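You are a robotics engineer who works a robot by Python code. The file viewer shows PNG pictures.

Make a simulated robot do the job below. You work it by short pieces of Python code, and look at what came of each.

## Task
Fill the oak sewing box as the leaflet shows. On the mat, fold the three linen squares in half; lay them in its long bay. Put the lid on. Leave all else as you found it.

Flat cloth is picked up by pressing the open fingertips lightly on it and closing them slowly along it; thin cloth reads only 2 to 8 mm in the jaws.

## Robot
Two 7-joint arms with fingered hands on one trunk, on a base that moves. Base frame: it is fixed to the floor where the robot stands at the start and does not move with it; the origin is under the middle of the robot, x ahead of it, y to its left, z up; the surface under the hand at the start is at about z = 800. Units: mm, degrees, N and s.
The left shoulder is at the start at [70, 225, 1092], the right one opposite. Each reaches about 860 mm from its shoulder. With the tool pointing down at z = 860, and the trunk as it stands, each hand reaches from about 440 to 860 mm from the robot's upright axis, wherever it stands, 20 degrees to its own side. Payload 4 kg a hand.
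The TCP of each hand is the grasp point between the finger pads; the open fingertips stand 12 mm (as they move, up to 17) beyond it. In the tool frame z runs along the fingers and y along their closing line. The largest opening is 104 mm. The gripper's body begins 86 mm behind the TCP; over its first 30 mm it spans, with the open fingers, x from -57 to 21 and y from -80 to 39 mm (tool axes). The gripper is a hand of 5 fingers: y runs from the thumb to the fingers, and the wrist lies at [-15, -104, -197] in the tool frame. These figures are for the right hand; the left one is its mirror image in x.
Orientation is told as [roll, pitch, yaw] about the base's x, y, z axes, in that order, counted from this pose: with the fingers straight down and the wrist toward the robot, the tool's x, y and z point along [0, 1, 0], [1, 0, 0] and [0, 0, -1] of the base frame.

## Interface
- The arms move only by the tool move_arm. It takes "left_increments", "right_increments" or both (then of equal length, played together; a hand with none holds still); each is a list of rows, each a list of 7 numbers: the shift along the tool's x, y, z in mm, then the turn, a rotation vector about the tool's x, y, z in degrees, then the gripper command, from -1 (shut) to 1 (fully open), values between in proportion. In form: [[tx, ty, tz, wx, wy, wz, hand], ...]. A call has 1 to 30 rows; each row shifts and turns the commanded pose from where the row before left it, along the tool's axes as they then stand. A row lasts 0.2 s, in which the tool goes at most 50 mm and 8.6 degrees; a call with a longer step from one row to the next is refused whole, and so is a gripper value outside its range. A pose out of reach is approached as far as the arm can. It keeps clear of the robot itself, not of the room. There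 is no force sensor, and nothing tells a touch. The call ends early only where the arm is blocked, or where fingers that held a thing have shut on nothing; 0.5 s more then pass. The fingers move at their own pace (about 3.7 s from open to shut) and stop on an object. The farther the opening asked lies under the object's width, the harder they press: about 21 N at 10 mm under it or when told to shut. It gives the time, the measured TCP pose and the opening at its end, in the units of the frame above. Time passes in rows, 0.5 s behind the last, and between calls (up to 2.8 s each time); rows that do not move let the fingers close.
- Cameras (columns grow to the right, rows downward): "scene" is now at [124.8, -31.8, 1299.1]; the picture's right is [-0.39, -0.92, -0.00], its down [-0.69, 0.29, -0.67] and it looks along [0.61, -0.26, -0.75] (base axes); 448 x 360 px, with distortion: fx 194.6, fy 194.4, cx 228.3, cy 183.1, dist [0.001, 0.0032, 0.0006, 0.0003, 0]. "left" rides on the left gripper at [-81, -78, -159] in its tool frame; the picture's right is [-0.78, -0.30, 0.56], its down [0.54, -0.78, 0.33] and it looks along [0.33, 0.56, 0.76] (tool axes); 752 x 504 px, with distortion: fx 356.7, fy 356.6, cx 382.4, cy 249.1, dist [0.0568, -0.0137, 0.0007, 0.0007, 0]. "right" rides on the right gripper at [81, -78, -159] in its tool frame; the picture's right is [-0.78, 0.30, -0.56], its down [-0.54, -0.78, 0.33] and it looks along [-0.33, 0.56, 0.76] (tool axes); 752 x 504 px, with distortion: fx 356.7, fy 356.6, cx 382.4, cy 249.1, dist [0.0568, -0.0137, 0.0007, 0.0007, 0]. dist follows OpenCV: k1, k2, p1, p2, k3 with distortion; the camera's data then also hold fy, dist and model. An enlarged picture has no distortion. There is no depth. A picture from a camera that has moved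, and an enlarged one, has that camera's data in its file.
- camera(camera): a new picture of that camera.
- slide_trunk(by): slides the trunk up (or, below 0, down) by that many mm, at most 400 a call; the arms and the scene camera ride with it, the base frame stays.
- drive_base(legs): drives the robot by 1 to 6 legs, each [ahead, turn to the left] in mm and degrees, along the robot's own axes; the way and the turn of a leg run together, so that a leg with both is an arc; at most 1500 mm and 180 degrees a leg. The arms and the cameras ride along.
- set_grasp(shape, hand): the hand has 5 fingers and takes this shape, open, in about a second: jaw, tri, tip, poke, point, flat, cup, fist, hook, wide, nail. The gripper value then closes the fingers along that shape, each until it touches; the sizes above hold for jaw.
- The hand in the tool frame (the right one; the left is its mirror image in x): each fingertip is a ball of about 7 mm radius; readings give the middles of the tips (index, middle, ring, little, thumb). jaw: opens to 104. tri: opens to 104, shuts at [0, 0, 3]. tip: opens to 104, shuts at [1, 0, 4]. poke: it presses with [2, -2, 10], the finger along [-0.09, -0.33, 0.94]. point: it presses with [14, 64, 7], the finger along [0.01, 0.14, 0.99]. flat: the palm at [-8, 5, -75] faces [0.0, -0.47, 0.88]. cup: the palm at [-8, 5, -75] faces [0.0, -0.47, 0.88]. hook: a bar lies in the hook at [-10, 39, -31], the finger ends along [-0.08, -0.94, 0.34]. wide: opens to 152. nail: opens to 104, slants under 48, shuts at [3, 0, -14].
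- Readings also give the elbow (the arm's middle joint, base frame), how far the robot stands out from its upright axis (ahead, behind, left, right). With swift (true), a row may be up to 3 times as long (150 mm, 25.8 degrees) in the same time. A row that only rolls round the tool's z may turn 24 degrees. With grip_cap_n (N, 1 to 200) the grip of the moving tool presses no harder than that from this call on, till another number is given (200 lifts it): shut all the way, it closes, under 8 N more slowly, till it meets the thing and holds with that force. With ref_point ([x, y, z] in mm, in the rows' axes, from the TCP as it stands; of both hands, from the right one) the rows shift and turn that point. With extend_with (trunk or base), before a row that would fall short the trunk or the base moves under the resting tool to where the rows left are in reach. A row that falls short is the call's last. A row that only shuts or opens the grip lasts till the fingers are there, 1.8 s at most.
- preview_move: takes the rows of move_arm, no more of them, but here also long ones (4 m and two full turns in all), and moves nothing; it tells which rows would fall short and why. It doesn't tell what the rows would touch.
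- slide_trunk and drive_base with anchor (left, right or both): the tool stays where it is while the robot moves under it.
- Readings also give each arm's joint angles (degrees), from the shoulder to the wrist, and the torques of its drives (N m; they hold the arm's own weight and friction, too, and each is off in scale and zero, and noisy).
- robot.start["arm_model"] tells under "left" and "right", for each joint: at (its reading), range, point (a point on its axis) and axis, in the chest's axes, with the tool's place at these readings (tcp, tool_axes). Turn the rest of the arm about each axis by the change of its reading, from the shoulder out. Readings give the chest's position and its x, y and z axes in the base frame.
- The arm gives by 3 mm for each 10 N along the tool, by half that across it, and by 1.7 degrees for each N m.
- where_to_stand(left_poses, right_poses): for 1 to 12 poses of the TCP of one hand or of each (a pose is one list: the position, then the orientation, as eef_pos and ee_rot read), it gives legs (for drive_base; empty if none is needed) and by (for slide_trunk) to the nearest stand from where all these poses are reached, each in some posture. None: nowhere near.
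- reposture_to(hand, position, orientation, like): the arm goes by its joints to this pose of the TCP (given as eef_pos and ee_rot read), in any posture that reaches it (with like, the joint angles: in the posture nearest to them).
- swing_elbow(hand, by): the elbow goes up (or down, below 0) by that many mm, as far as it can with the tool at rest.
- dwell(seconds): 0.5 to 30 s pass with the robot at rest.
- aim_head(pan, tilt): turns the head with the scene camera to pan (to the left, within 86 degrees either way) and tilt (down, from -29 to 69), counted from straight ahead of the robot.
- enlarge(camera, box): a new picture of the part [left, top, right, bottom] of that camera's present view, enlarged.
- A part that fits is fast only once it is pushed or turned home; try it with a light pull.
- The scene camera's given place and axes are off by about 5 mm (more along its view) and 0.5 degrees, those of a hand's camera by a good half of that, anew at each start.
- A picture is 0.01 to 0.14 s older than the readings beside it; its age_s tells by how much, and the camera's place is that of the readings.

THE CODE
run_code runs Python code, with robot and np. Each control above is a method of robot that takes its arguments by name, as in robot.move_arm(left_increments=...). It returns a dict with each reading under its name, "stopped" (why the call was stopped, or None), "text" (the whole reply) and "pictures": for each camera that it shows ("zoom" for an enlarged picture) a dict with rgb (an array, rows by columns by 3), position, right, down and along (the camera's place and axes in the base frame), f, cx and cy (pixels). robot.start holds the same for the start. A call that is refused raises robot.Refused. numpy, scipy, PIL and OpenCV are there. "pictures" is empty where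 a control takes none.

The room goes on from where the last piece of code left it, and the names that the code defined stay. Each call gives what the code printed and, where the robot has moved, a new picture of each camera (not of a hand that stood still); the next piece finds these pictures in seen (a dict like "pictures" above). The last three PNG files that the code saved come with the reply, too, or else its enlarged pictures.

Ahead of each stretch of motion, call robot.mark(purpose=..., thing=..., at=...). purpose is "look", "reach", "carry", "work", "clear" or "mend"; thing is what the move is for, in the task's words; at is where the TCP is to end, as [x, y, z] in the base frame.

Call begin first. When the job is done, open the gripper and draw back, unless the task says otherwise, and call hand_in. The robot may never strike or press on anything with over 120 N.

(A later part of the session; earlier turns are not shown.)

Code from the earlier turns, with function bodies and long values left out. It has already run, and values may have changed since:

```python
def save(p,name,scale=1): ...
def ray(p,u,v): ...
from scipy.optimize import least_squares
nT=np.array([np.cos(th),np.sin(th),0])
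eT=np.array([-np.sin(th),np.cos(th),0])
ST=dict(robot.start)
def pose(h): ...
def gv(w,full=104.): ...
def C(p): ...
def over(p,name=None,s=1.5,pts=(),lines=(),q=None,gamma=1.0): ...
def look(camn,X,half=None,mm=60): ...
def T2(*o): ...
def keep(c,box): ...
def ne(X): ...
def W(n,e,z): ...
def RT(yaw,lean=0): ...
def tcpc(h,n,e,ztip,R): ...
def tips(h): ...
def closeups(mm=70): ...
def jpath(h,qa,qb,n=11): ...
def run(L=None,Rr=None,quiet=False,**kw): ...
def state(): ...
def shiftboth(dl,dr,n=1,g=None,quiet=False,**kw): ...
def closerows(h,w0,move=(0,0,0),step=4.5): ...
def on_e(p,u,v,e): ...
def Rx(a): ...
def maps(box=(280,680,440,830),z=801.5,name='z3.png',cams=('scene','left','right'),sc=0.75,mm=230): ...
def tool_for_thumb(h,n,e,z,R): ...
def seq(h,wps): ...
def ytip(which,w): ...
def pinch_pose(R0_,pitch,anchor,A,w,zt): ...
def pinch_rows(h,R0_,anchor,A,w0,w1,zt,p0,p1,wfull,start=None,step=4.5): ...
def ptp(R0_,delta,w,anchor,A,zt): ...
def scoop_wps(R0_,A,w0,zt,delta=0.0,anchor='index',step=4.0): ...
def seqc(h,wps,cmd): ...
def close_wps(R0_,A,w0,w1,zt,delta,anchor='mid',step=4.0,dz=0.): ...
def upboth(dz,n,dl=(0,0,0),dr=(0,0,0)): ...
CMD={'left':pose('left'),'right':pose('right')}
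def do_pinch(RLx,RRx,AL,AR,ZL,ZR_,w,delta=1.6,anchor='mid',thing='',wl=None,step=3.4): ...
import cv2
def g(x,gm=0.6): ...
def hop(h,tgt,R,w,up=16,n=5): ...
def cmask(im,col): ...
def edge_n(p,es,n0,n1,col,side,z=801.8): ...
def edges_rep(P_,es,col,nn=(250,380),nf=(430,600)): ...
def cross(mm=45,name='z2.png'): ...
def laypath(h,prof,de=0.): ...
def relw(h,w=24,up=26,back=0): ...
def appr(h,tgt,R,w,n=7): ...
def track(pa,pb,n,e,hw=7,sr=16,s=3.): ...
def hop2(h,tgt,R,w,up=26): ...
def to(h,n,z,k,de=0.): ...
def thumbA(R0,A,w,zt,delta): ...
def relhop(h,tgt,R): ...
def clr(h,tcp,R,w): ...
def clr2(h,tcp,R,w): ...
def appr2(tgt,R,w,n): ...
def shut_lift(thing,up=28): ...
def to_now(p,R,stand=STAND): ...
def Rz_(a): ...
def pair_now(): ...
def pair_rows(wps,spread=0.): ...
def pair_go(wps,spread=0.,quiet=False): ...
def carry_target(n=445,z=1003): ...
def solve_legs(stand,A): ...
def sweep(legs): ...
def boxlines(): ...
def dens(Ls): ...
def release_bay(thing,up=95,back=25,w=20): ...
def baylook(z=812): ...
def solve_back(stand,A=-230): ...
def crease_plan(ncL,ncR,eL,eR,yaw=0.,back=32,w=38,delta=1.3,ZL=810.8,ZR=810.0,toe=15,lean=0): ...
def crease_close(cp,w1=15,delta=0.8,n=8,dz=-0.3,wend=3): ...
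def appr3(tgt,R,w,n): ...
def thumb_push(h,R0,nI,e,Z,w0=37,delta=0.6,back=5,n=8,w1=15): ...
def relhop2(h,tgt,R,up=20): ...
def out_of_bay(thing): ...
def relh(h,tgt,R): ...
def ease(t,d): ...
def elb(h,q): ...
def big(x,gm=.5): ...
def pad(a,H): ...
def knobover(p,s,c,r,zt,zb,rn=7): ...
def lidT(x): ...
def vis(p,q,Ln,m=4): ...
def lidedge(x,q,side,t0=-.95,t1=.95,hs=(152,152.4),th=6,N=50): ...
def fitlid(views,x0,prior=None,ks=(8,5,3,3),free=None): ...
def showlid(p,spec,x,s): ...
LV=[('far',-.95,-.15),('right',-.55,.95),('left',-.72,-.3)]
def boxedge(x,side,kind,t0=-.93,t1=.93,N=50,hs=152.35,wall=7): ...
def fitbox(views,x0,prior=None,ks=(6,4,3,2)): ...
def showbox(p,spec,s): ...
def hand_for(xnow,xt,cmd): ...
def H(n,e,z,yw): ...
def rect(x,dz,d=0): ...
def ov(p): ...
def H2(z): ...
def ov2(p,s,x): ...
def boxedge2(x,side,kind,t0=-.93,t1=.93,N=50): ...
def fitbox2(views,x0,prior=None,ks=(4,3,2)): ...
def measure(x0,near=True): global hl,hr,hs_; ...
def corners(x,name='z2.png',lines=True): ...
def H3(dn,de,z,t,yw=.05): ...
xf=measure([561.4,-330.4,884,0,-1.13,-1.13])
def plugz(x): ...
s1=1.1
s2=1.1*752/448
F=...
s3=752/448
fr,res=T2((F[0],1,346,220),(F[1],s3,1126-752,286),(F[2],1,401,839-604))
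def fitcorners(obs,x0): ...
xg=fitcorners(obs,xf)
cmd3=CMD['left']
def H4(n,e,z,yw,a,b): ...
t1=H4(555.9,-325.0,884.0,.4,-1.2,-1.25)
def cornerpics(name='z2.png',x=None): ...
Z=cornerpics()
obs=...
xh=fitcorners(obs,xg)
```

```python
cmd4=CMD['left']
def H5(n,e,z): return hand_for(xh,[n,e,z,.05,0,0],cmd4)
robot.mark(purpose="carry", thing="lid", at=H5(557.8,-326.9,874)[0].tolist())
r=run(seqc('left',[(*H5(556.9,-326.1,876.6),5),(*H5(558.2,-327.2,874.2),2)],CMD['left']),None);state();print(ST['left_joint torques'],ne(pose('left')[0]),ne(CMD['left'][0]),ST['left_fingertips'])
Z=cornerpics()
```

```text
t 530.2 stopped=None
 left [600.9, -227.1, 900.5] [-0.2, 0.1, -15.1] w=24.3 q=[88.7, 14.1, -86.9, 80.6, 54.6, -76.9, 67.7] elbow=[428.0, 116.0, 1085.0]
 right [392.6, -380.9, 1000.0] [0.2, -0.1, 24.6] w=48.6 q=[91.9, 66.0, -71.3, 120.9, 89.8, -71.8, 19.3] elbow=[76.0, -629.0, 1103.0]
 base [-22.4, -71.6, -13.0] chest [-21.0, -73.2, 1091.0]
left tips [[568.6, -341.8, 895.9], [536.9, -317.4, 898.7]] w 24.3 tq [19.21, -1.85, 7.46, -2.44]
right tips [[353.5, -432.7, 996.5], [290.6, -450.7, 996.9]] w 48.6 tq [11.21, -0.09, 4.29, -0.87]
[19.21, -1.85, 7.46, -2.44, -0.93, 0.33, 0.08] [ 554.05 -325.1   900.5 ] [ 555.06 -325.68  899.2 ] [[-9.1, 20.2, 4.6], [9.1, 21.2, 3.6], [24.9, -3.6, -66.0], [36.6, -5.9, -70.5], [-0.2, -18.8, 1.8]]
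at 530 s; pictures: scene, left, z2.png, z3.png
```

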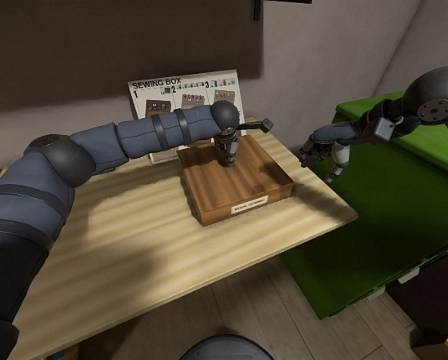

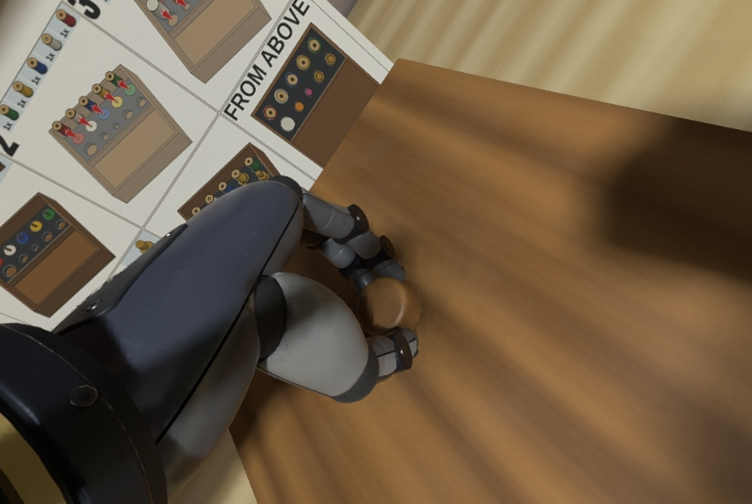

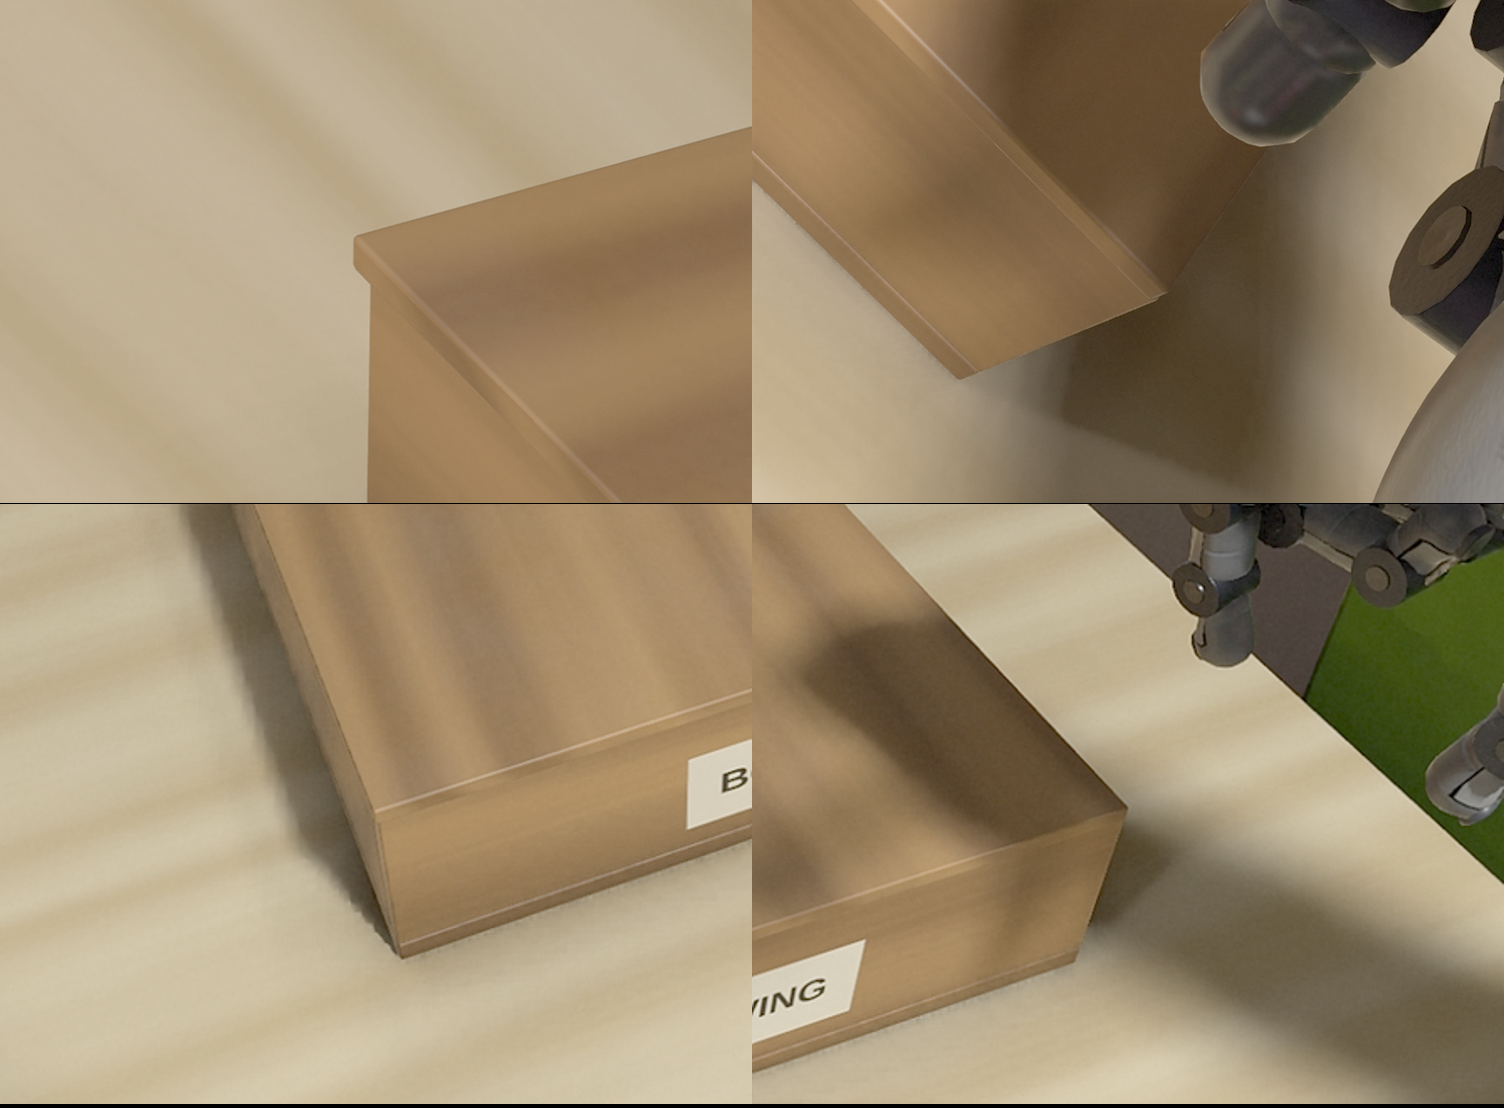

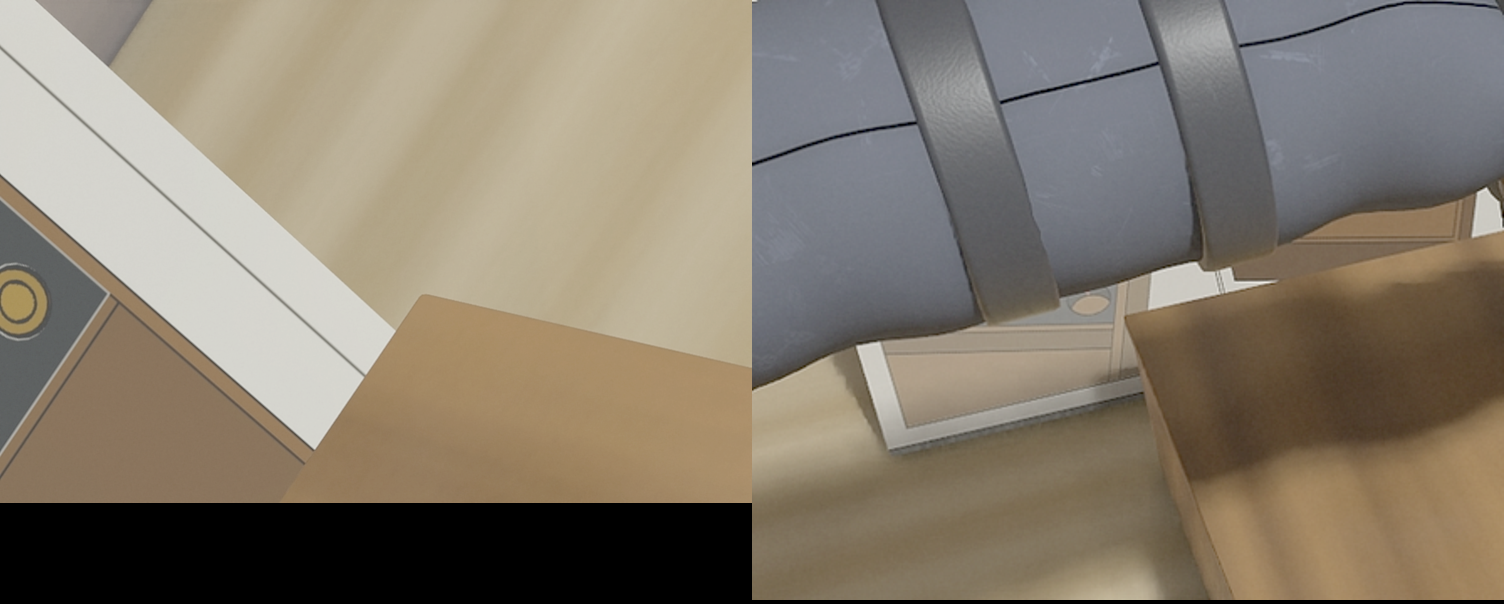

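```python
obs=[('nl',Z[0],1,354,235),('nl',Z[2],s3,374,812-504),('nr',Z[1],1,1168-752,293),('nr',Z[3],s3,1128-752,807-504),('fr',Z[4],1,423,293),('fl',Z[5],s3,1124-752,316)]
xi=fitcorners(obs,xh);print(xi);print([ne(v).round(1) for v in rect(xi,-6.3)[:4]])
hl=keep('left',None);hs_=look('scene',W(540,-328,876),mm=220);hr=keep('right',None)
print(fitlid([(hl,LV),(hs_,[('far',-.95,-.72),('far',.15,.95),('right',-.95,.95)]),(hr,[('far',-.9,.5),('left',-.95,.3)])],xi,ks=(4,3,2)))
```

```text
rms 0.5480469247538636
[ 556.46 -325.97  876.24    0.04   -0.07    0.15]
[array([ 708.7, -173.5,  869.4]), array([ 708.9, -478.2,  869.7]), array([ 404.2, -478.4,  870.5]), array([ 404. , -173.7,  870.1])]
(array([ 556.08, -325.48,  876.92,   -0.02,   -0.12,    0.02]), 0.9880952380952381)
at 530 s; pictures: 1398_zoom.png
```

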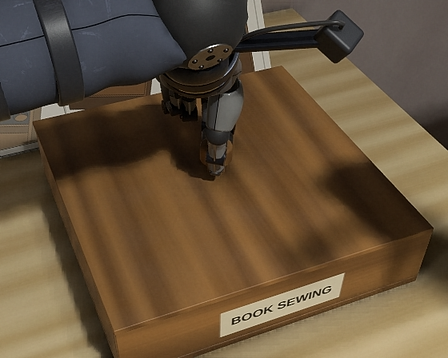

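```python
p5,R5=CMD['left'];p6=p5+1.6*nT-1.3*eT
robot.mark(purpose="carry", thing="lid", at=p6.tolist())
r=run(seqc('left',[(p6,R5,2)],CMD['left']),None,quiet=True)
pe=W(425,-130,1000)
robot.mark(purpose="clear", thing="lid", at=pe.tolist())
r=run(seqc('left',[(p6+[0,0,1],R5,1,gv(56)),(p6+[0,0,8],R5,2,gv(66)),(p6+[0,0,50],R5,2,gv(78)),(W(500,-250,990),RT(-22,0),3,gv(95)),(pe,RT(-18,0),4,1)],CMD['left']),None);state()
Z=cornerpics()
fs=look('scene',W(540,-328,850),mm=260);save(cv2.resize(g(fs,.6),None,fx=2.4,fy=2.4,interpolation=cv2.INTER_CUBIC),'z1.png',1.0)
```

```text
t 535.0 stopped=None
 left [440.0, -56.6, 1000.9] [-0.2, -0.2, -8.4] w=98.0 q=[99.6, 42.2, -76.8, 130.4, 70.5, -101.0, 88.2] elbow=[391.0, 275.0, 1138.0]
 right [392.6, -381.5, 999.8] [0.3, -0.1, 24.6] w=48.6 q=[92.1, 66.0, -71.2, 120.9, 89.9, -71.9, 19.3] elbow=[77.0, -628.0, 1102.0]
 base [-22.3, -71.6, -13.0] chest [-20.9, -73.7, 1089.9]
left tips [[475.5, -156.1, 998.7], [367.8, -111.1, 999.4]] w 98.0 tq [12.67, -2.27, 5.59, -3.77]
right tips [[353.4, -433.3, 996.3], [290.5, -451.3, 996.7]] w 48.6 tq [11.53, -0.62, 4.18, -0.95]
at 542 s; pictures: scene, left, z2.png, z3.png, z1.png
```

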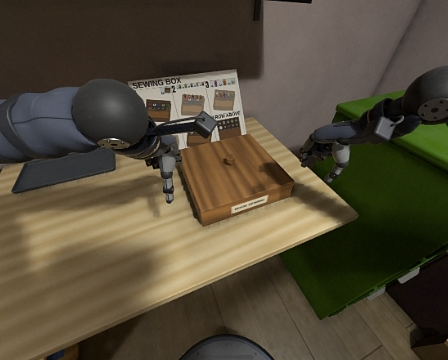

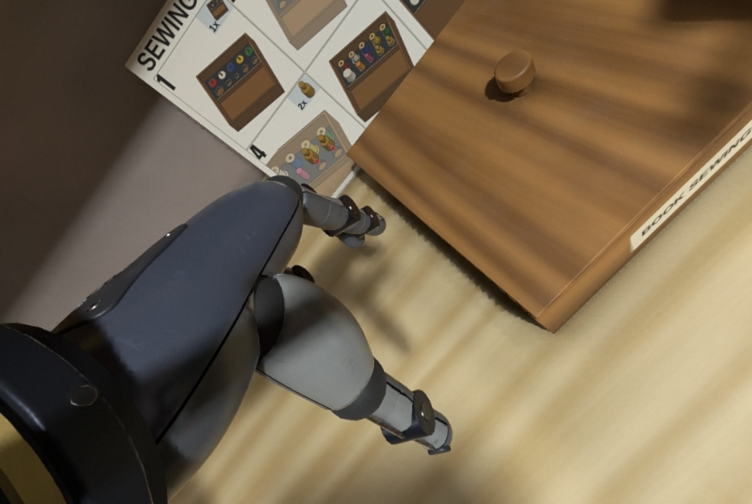

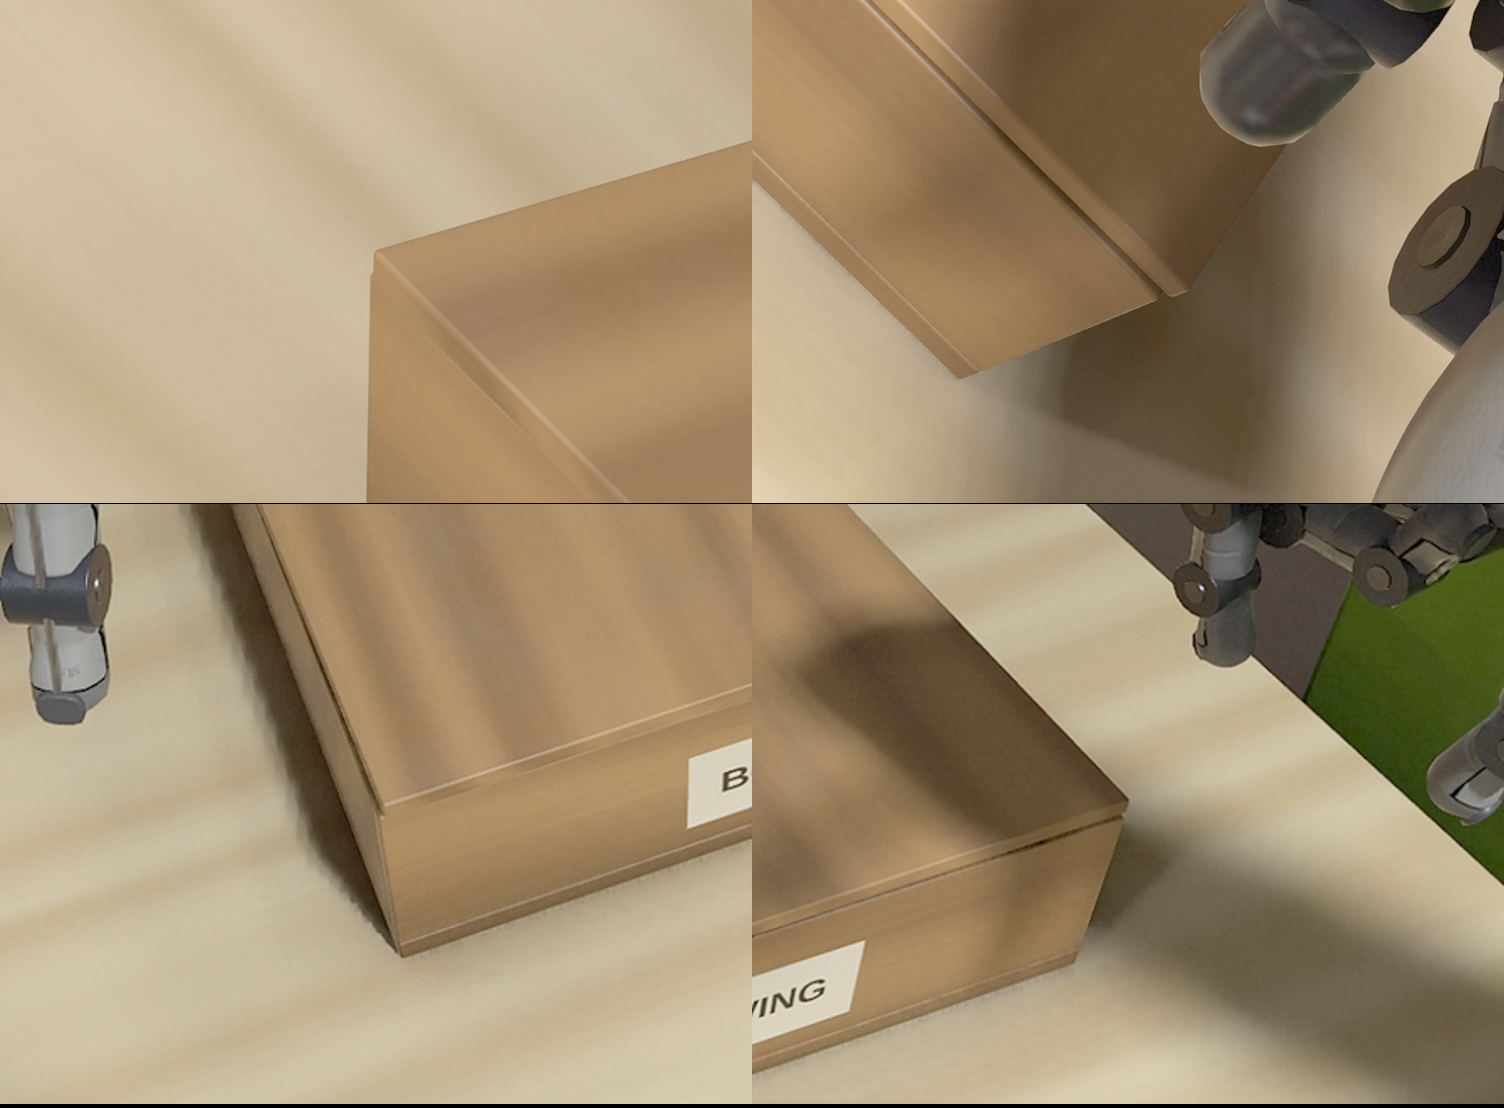

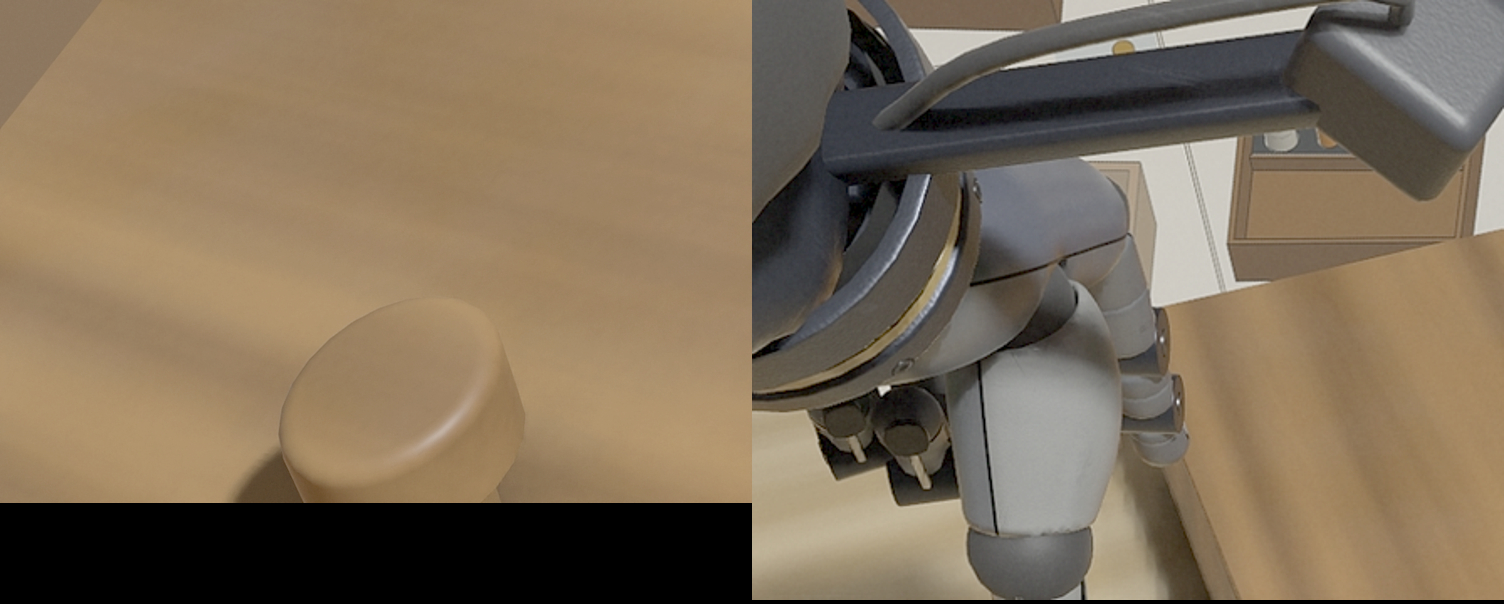

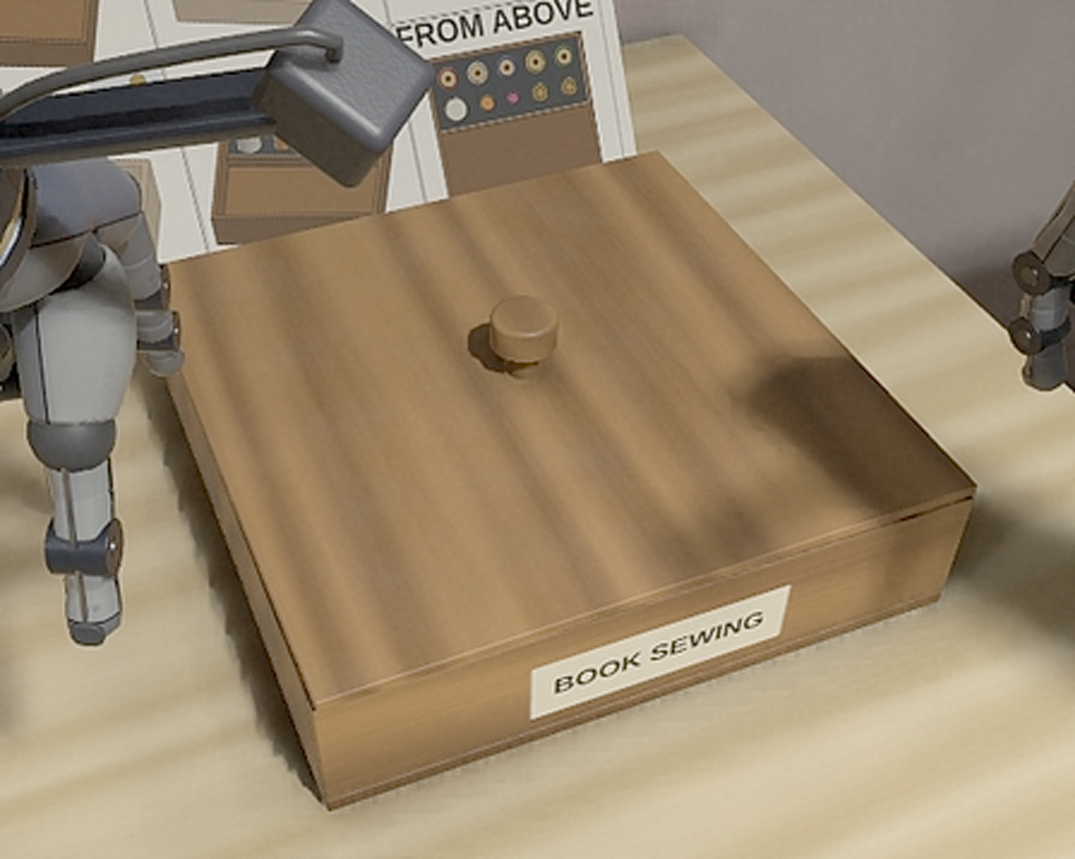

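```python
G=[look('right',W(711,-480,876),mm=30),look('scene',W(711,-480,876),mm=45),look('left',W(711,-175,876),mm=30),look('left',W(406,-175,872),mm=25),look('right',W(406,-465,872),mm=22),look('left',W(406,-380,872),mm=25)]
o=[pad(over(p,None,752/p['rgb'].shape[1],gamma=.55),604) for p in G]
save(np.vstack([np.hstack(o[:2]),np.hstack([o[2][:504],o[3][:504]]),np.hstack([o[4][:504],o[5][:504]])]),'z2.png',1.0)
hl=keep('left',None);hs_=look('scene',W(540,-328,876),mm=220);hr=keep('right',None)
print(fitlid([(hl,[('far',-.1,.95),('left',-.9,.95)]),(hs_,[('far',-.95,.8),('right',-.95,.95)]),(hr,[('far',-.9,.5),('left',-.95,.3)])],[558.4,-327.4,876.5,.3,0,0],ks=(5,3,2)))
```

```text
(array([ 558.2 , -327.54,  876.53,    0.47,    0.07,    0.06]), 0.9931972789115646)
at 550 s; pictures: z2.png
```

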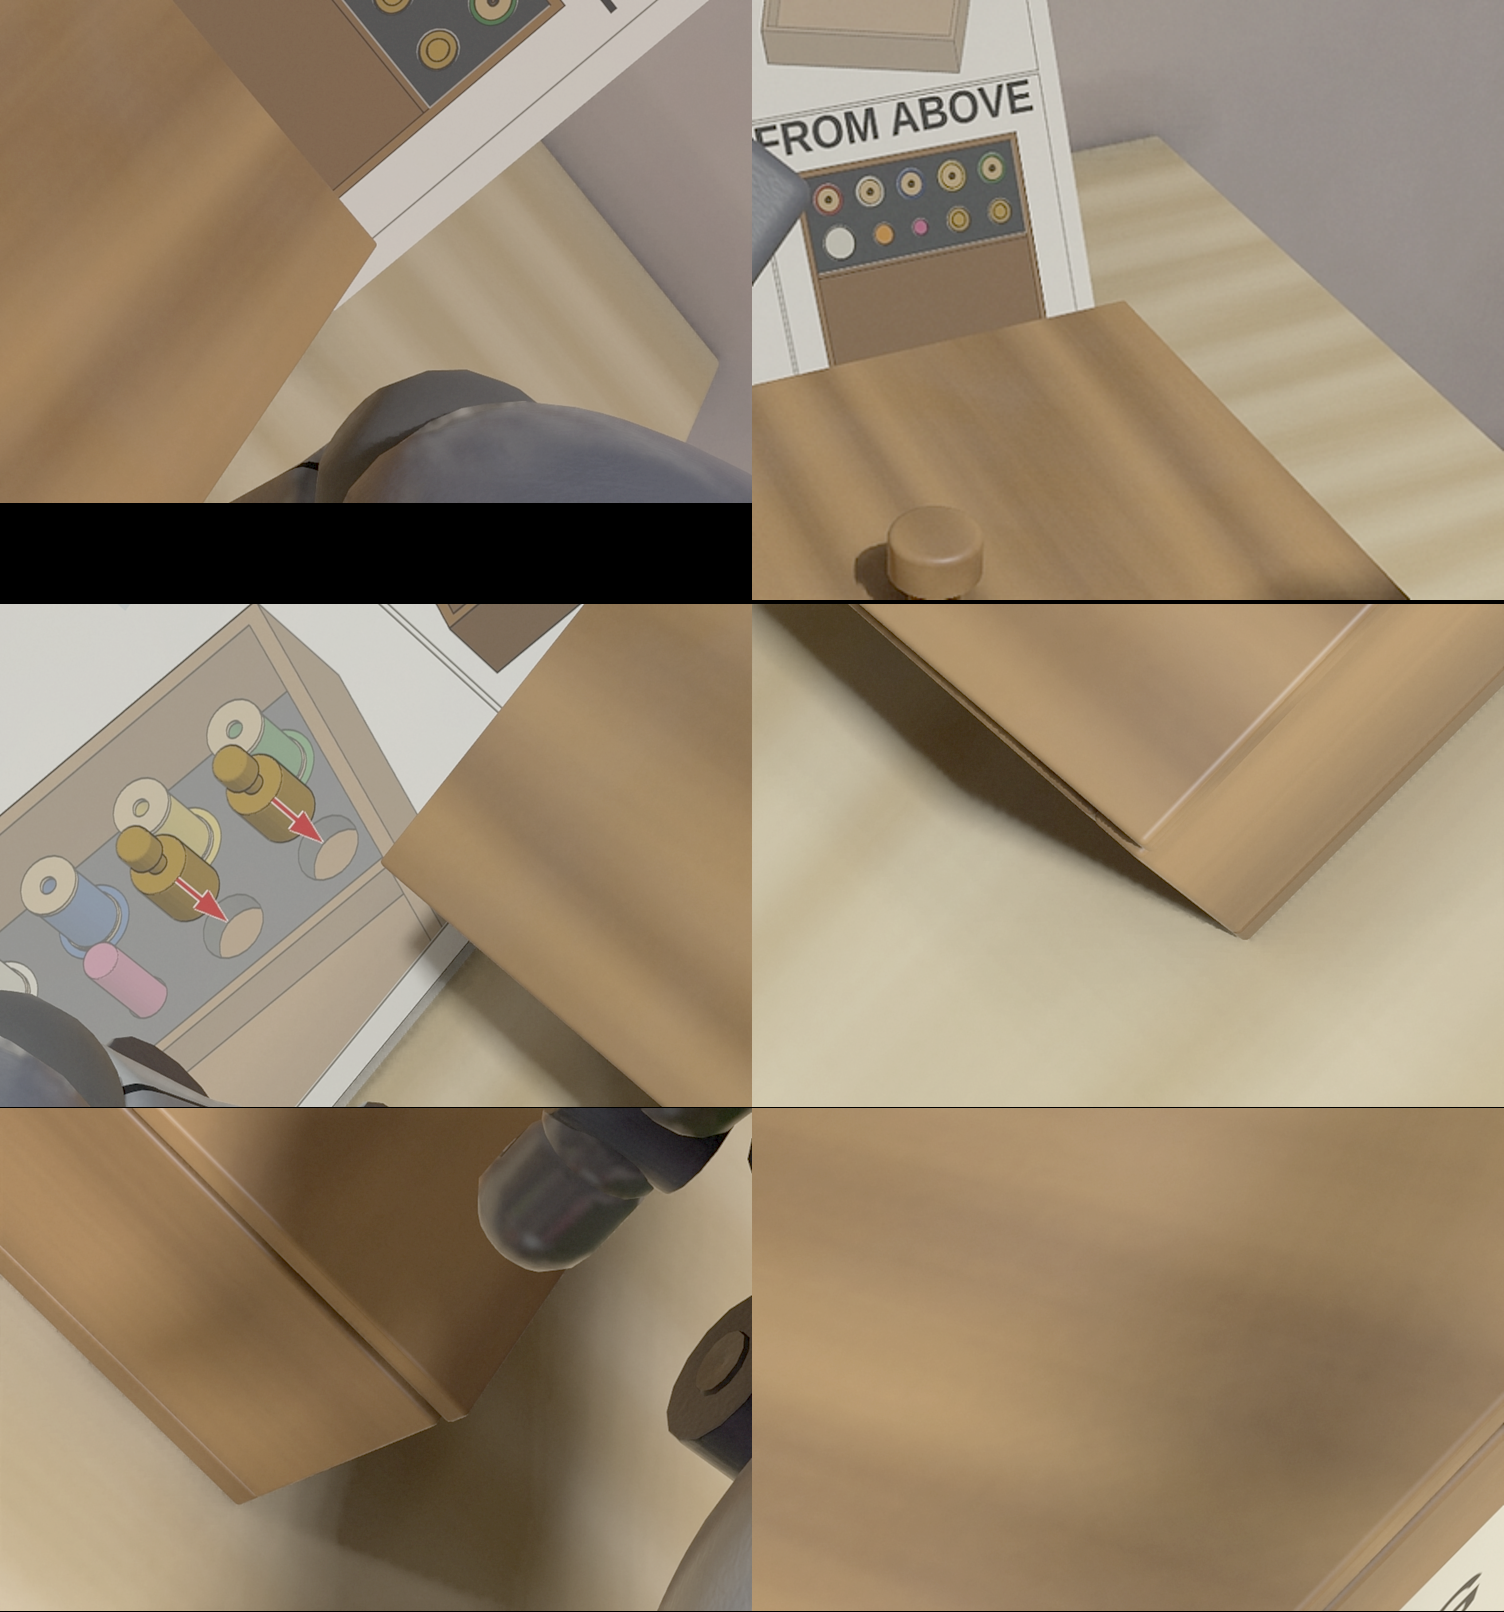

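```python
hl=keep('left',None);hs_=look('scene',W(540,-328,876),mm=220);hr=keep('right',None)
print(fitlid([(hl,[('far',-.1,.95),('left',-.9,.95)]),(hs_,[('far',-.95,.8),('right',-.95,.95)]),(hr,[('far',-.9,.5),('left',-.95,.3)])],[558.4,-327.4,876.5,.3,0,0],ks=(5,3,2)))
fin=robot.camera(camera='scene');print(fin['text'][:900])
save(cv2.resize(g(fin['pictures']['scene'],.7),None,fx=2.5,fy=2.5,interpolation=cv2.INTER_CUBIC),'z1.png',1.0)
```

```text
(array([ 558.25, -327.53,  876.51,    0.46,    0.06,    0.07]), 0.9965986394557823)
taken
at 554 s; pictures: z1.png
```

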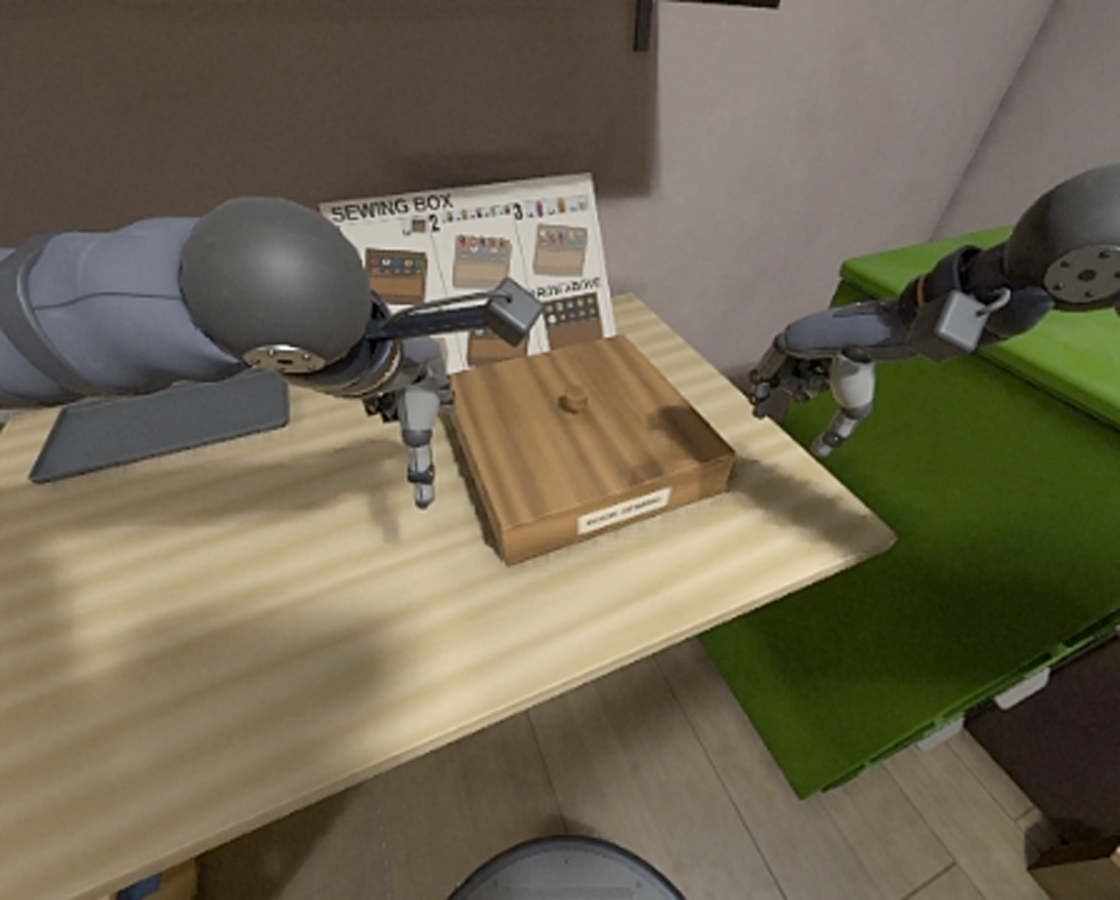

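Request:
hand_in()

```text
Handed in.
```

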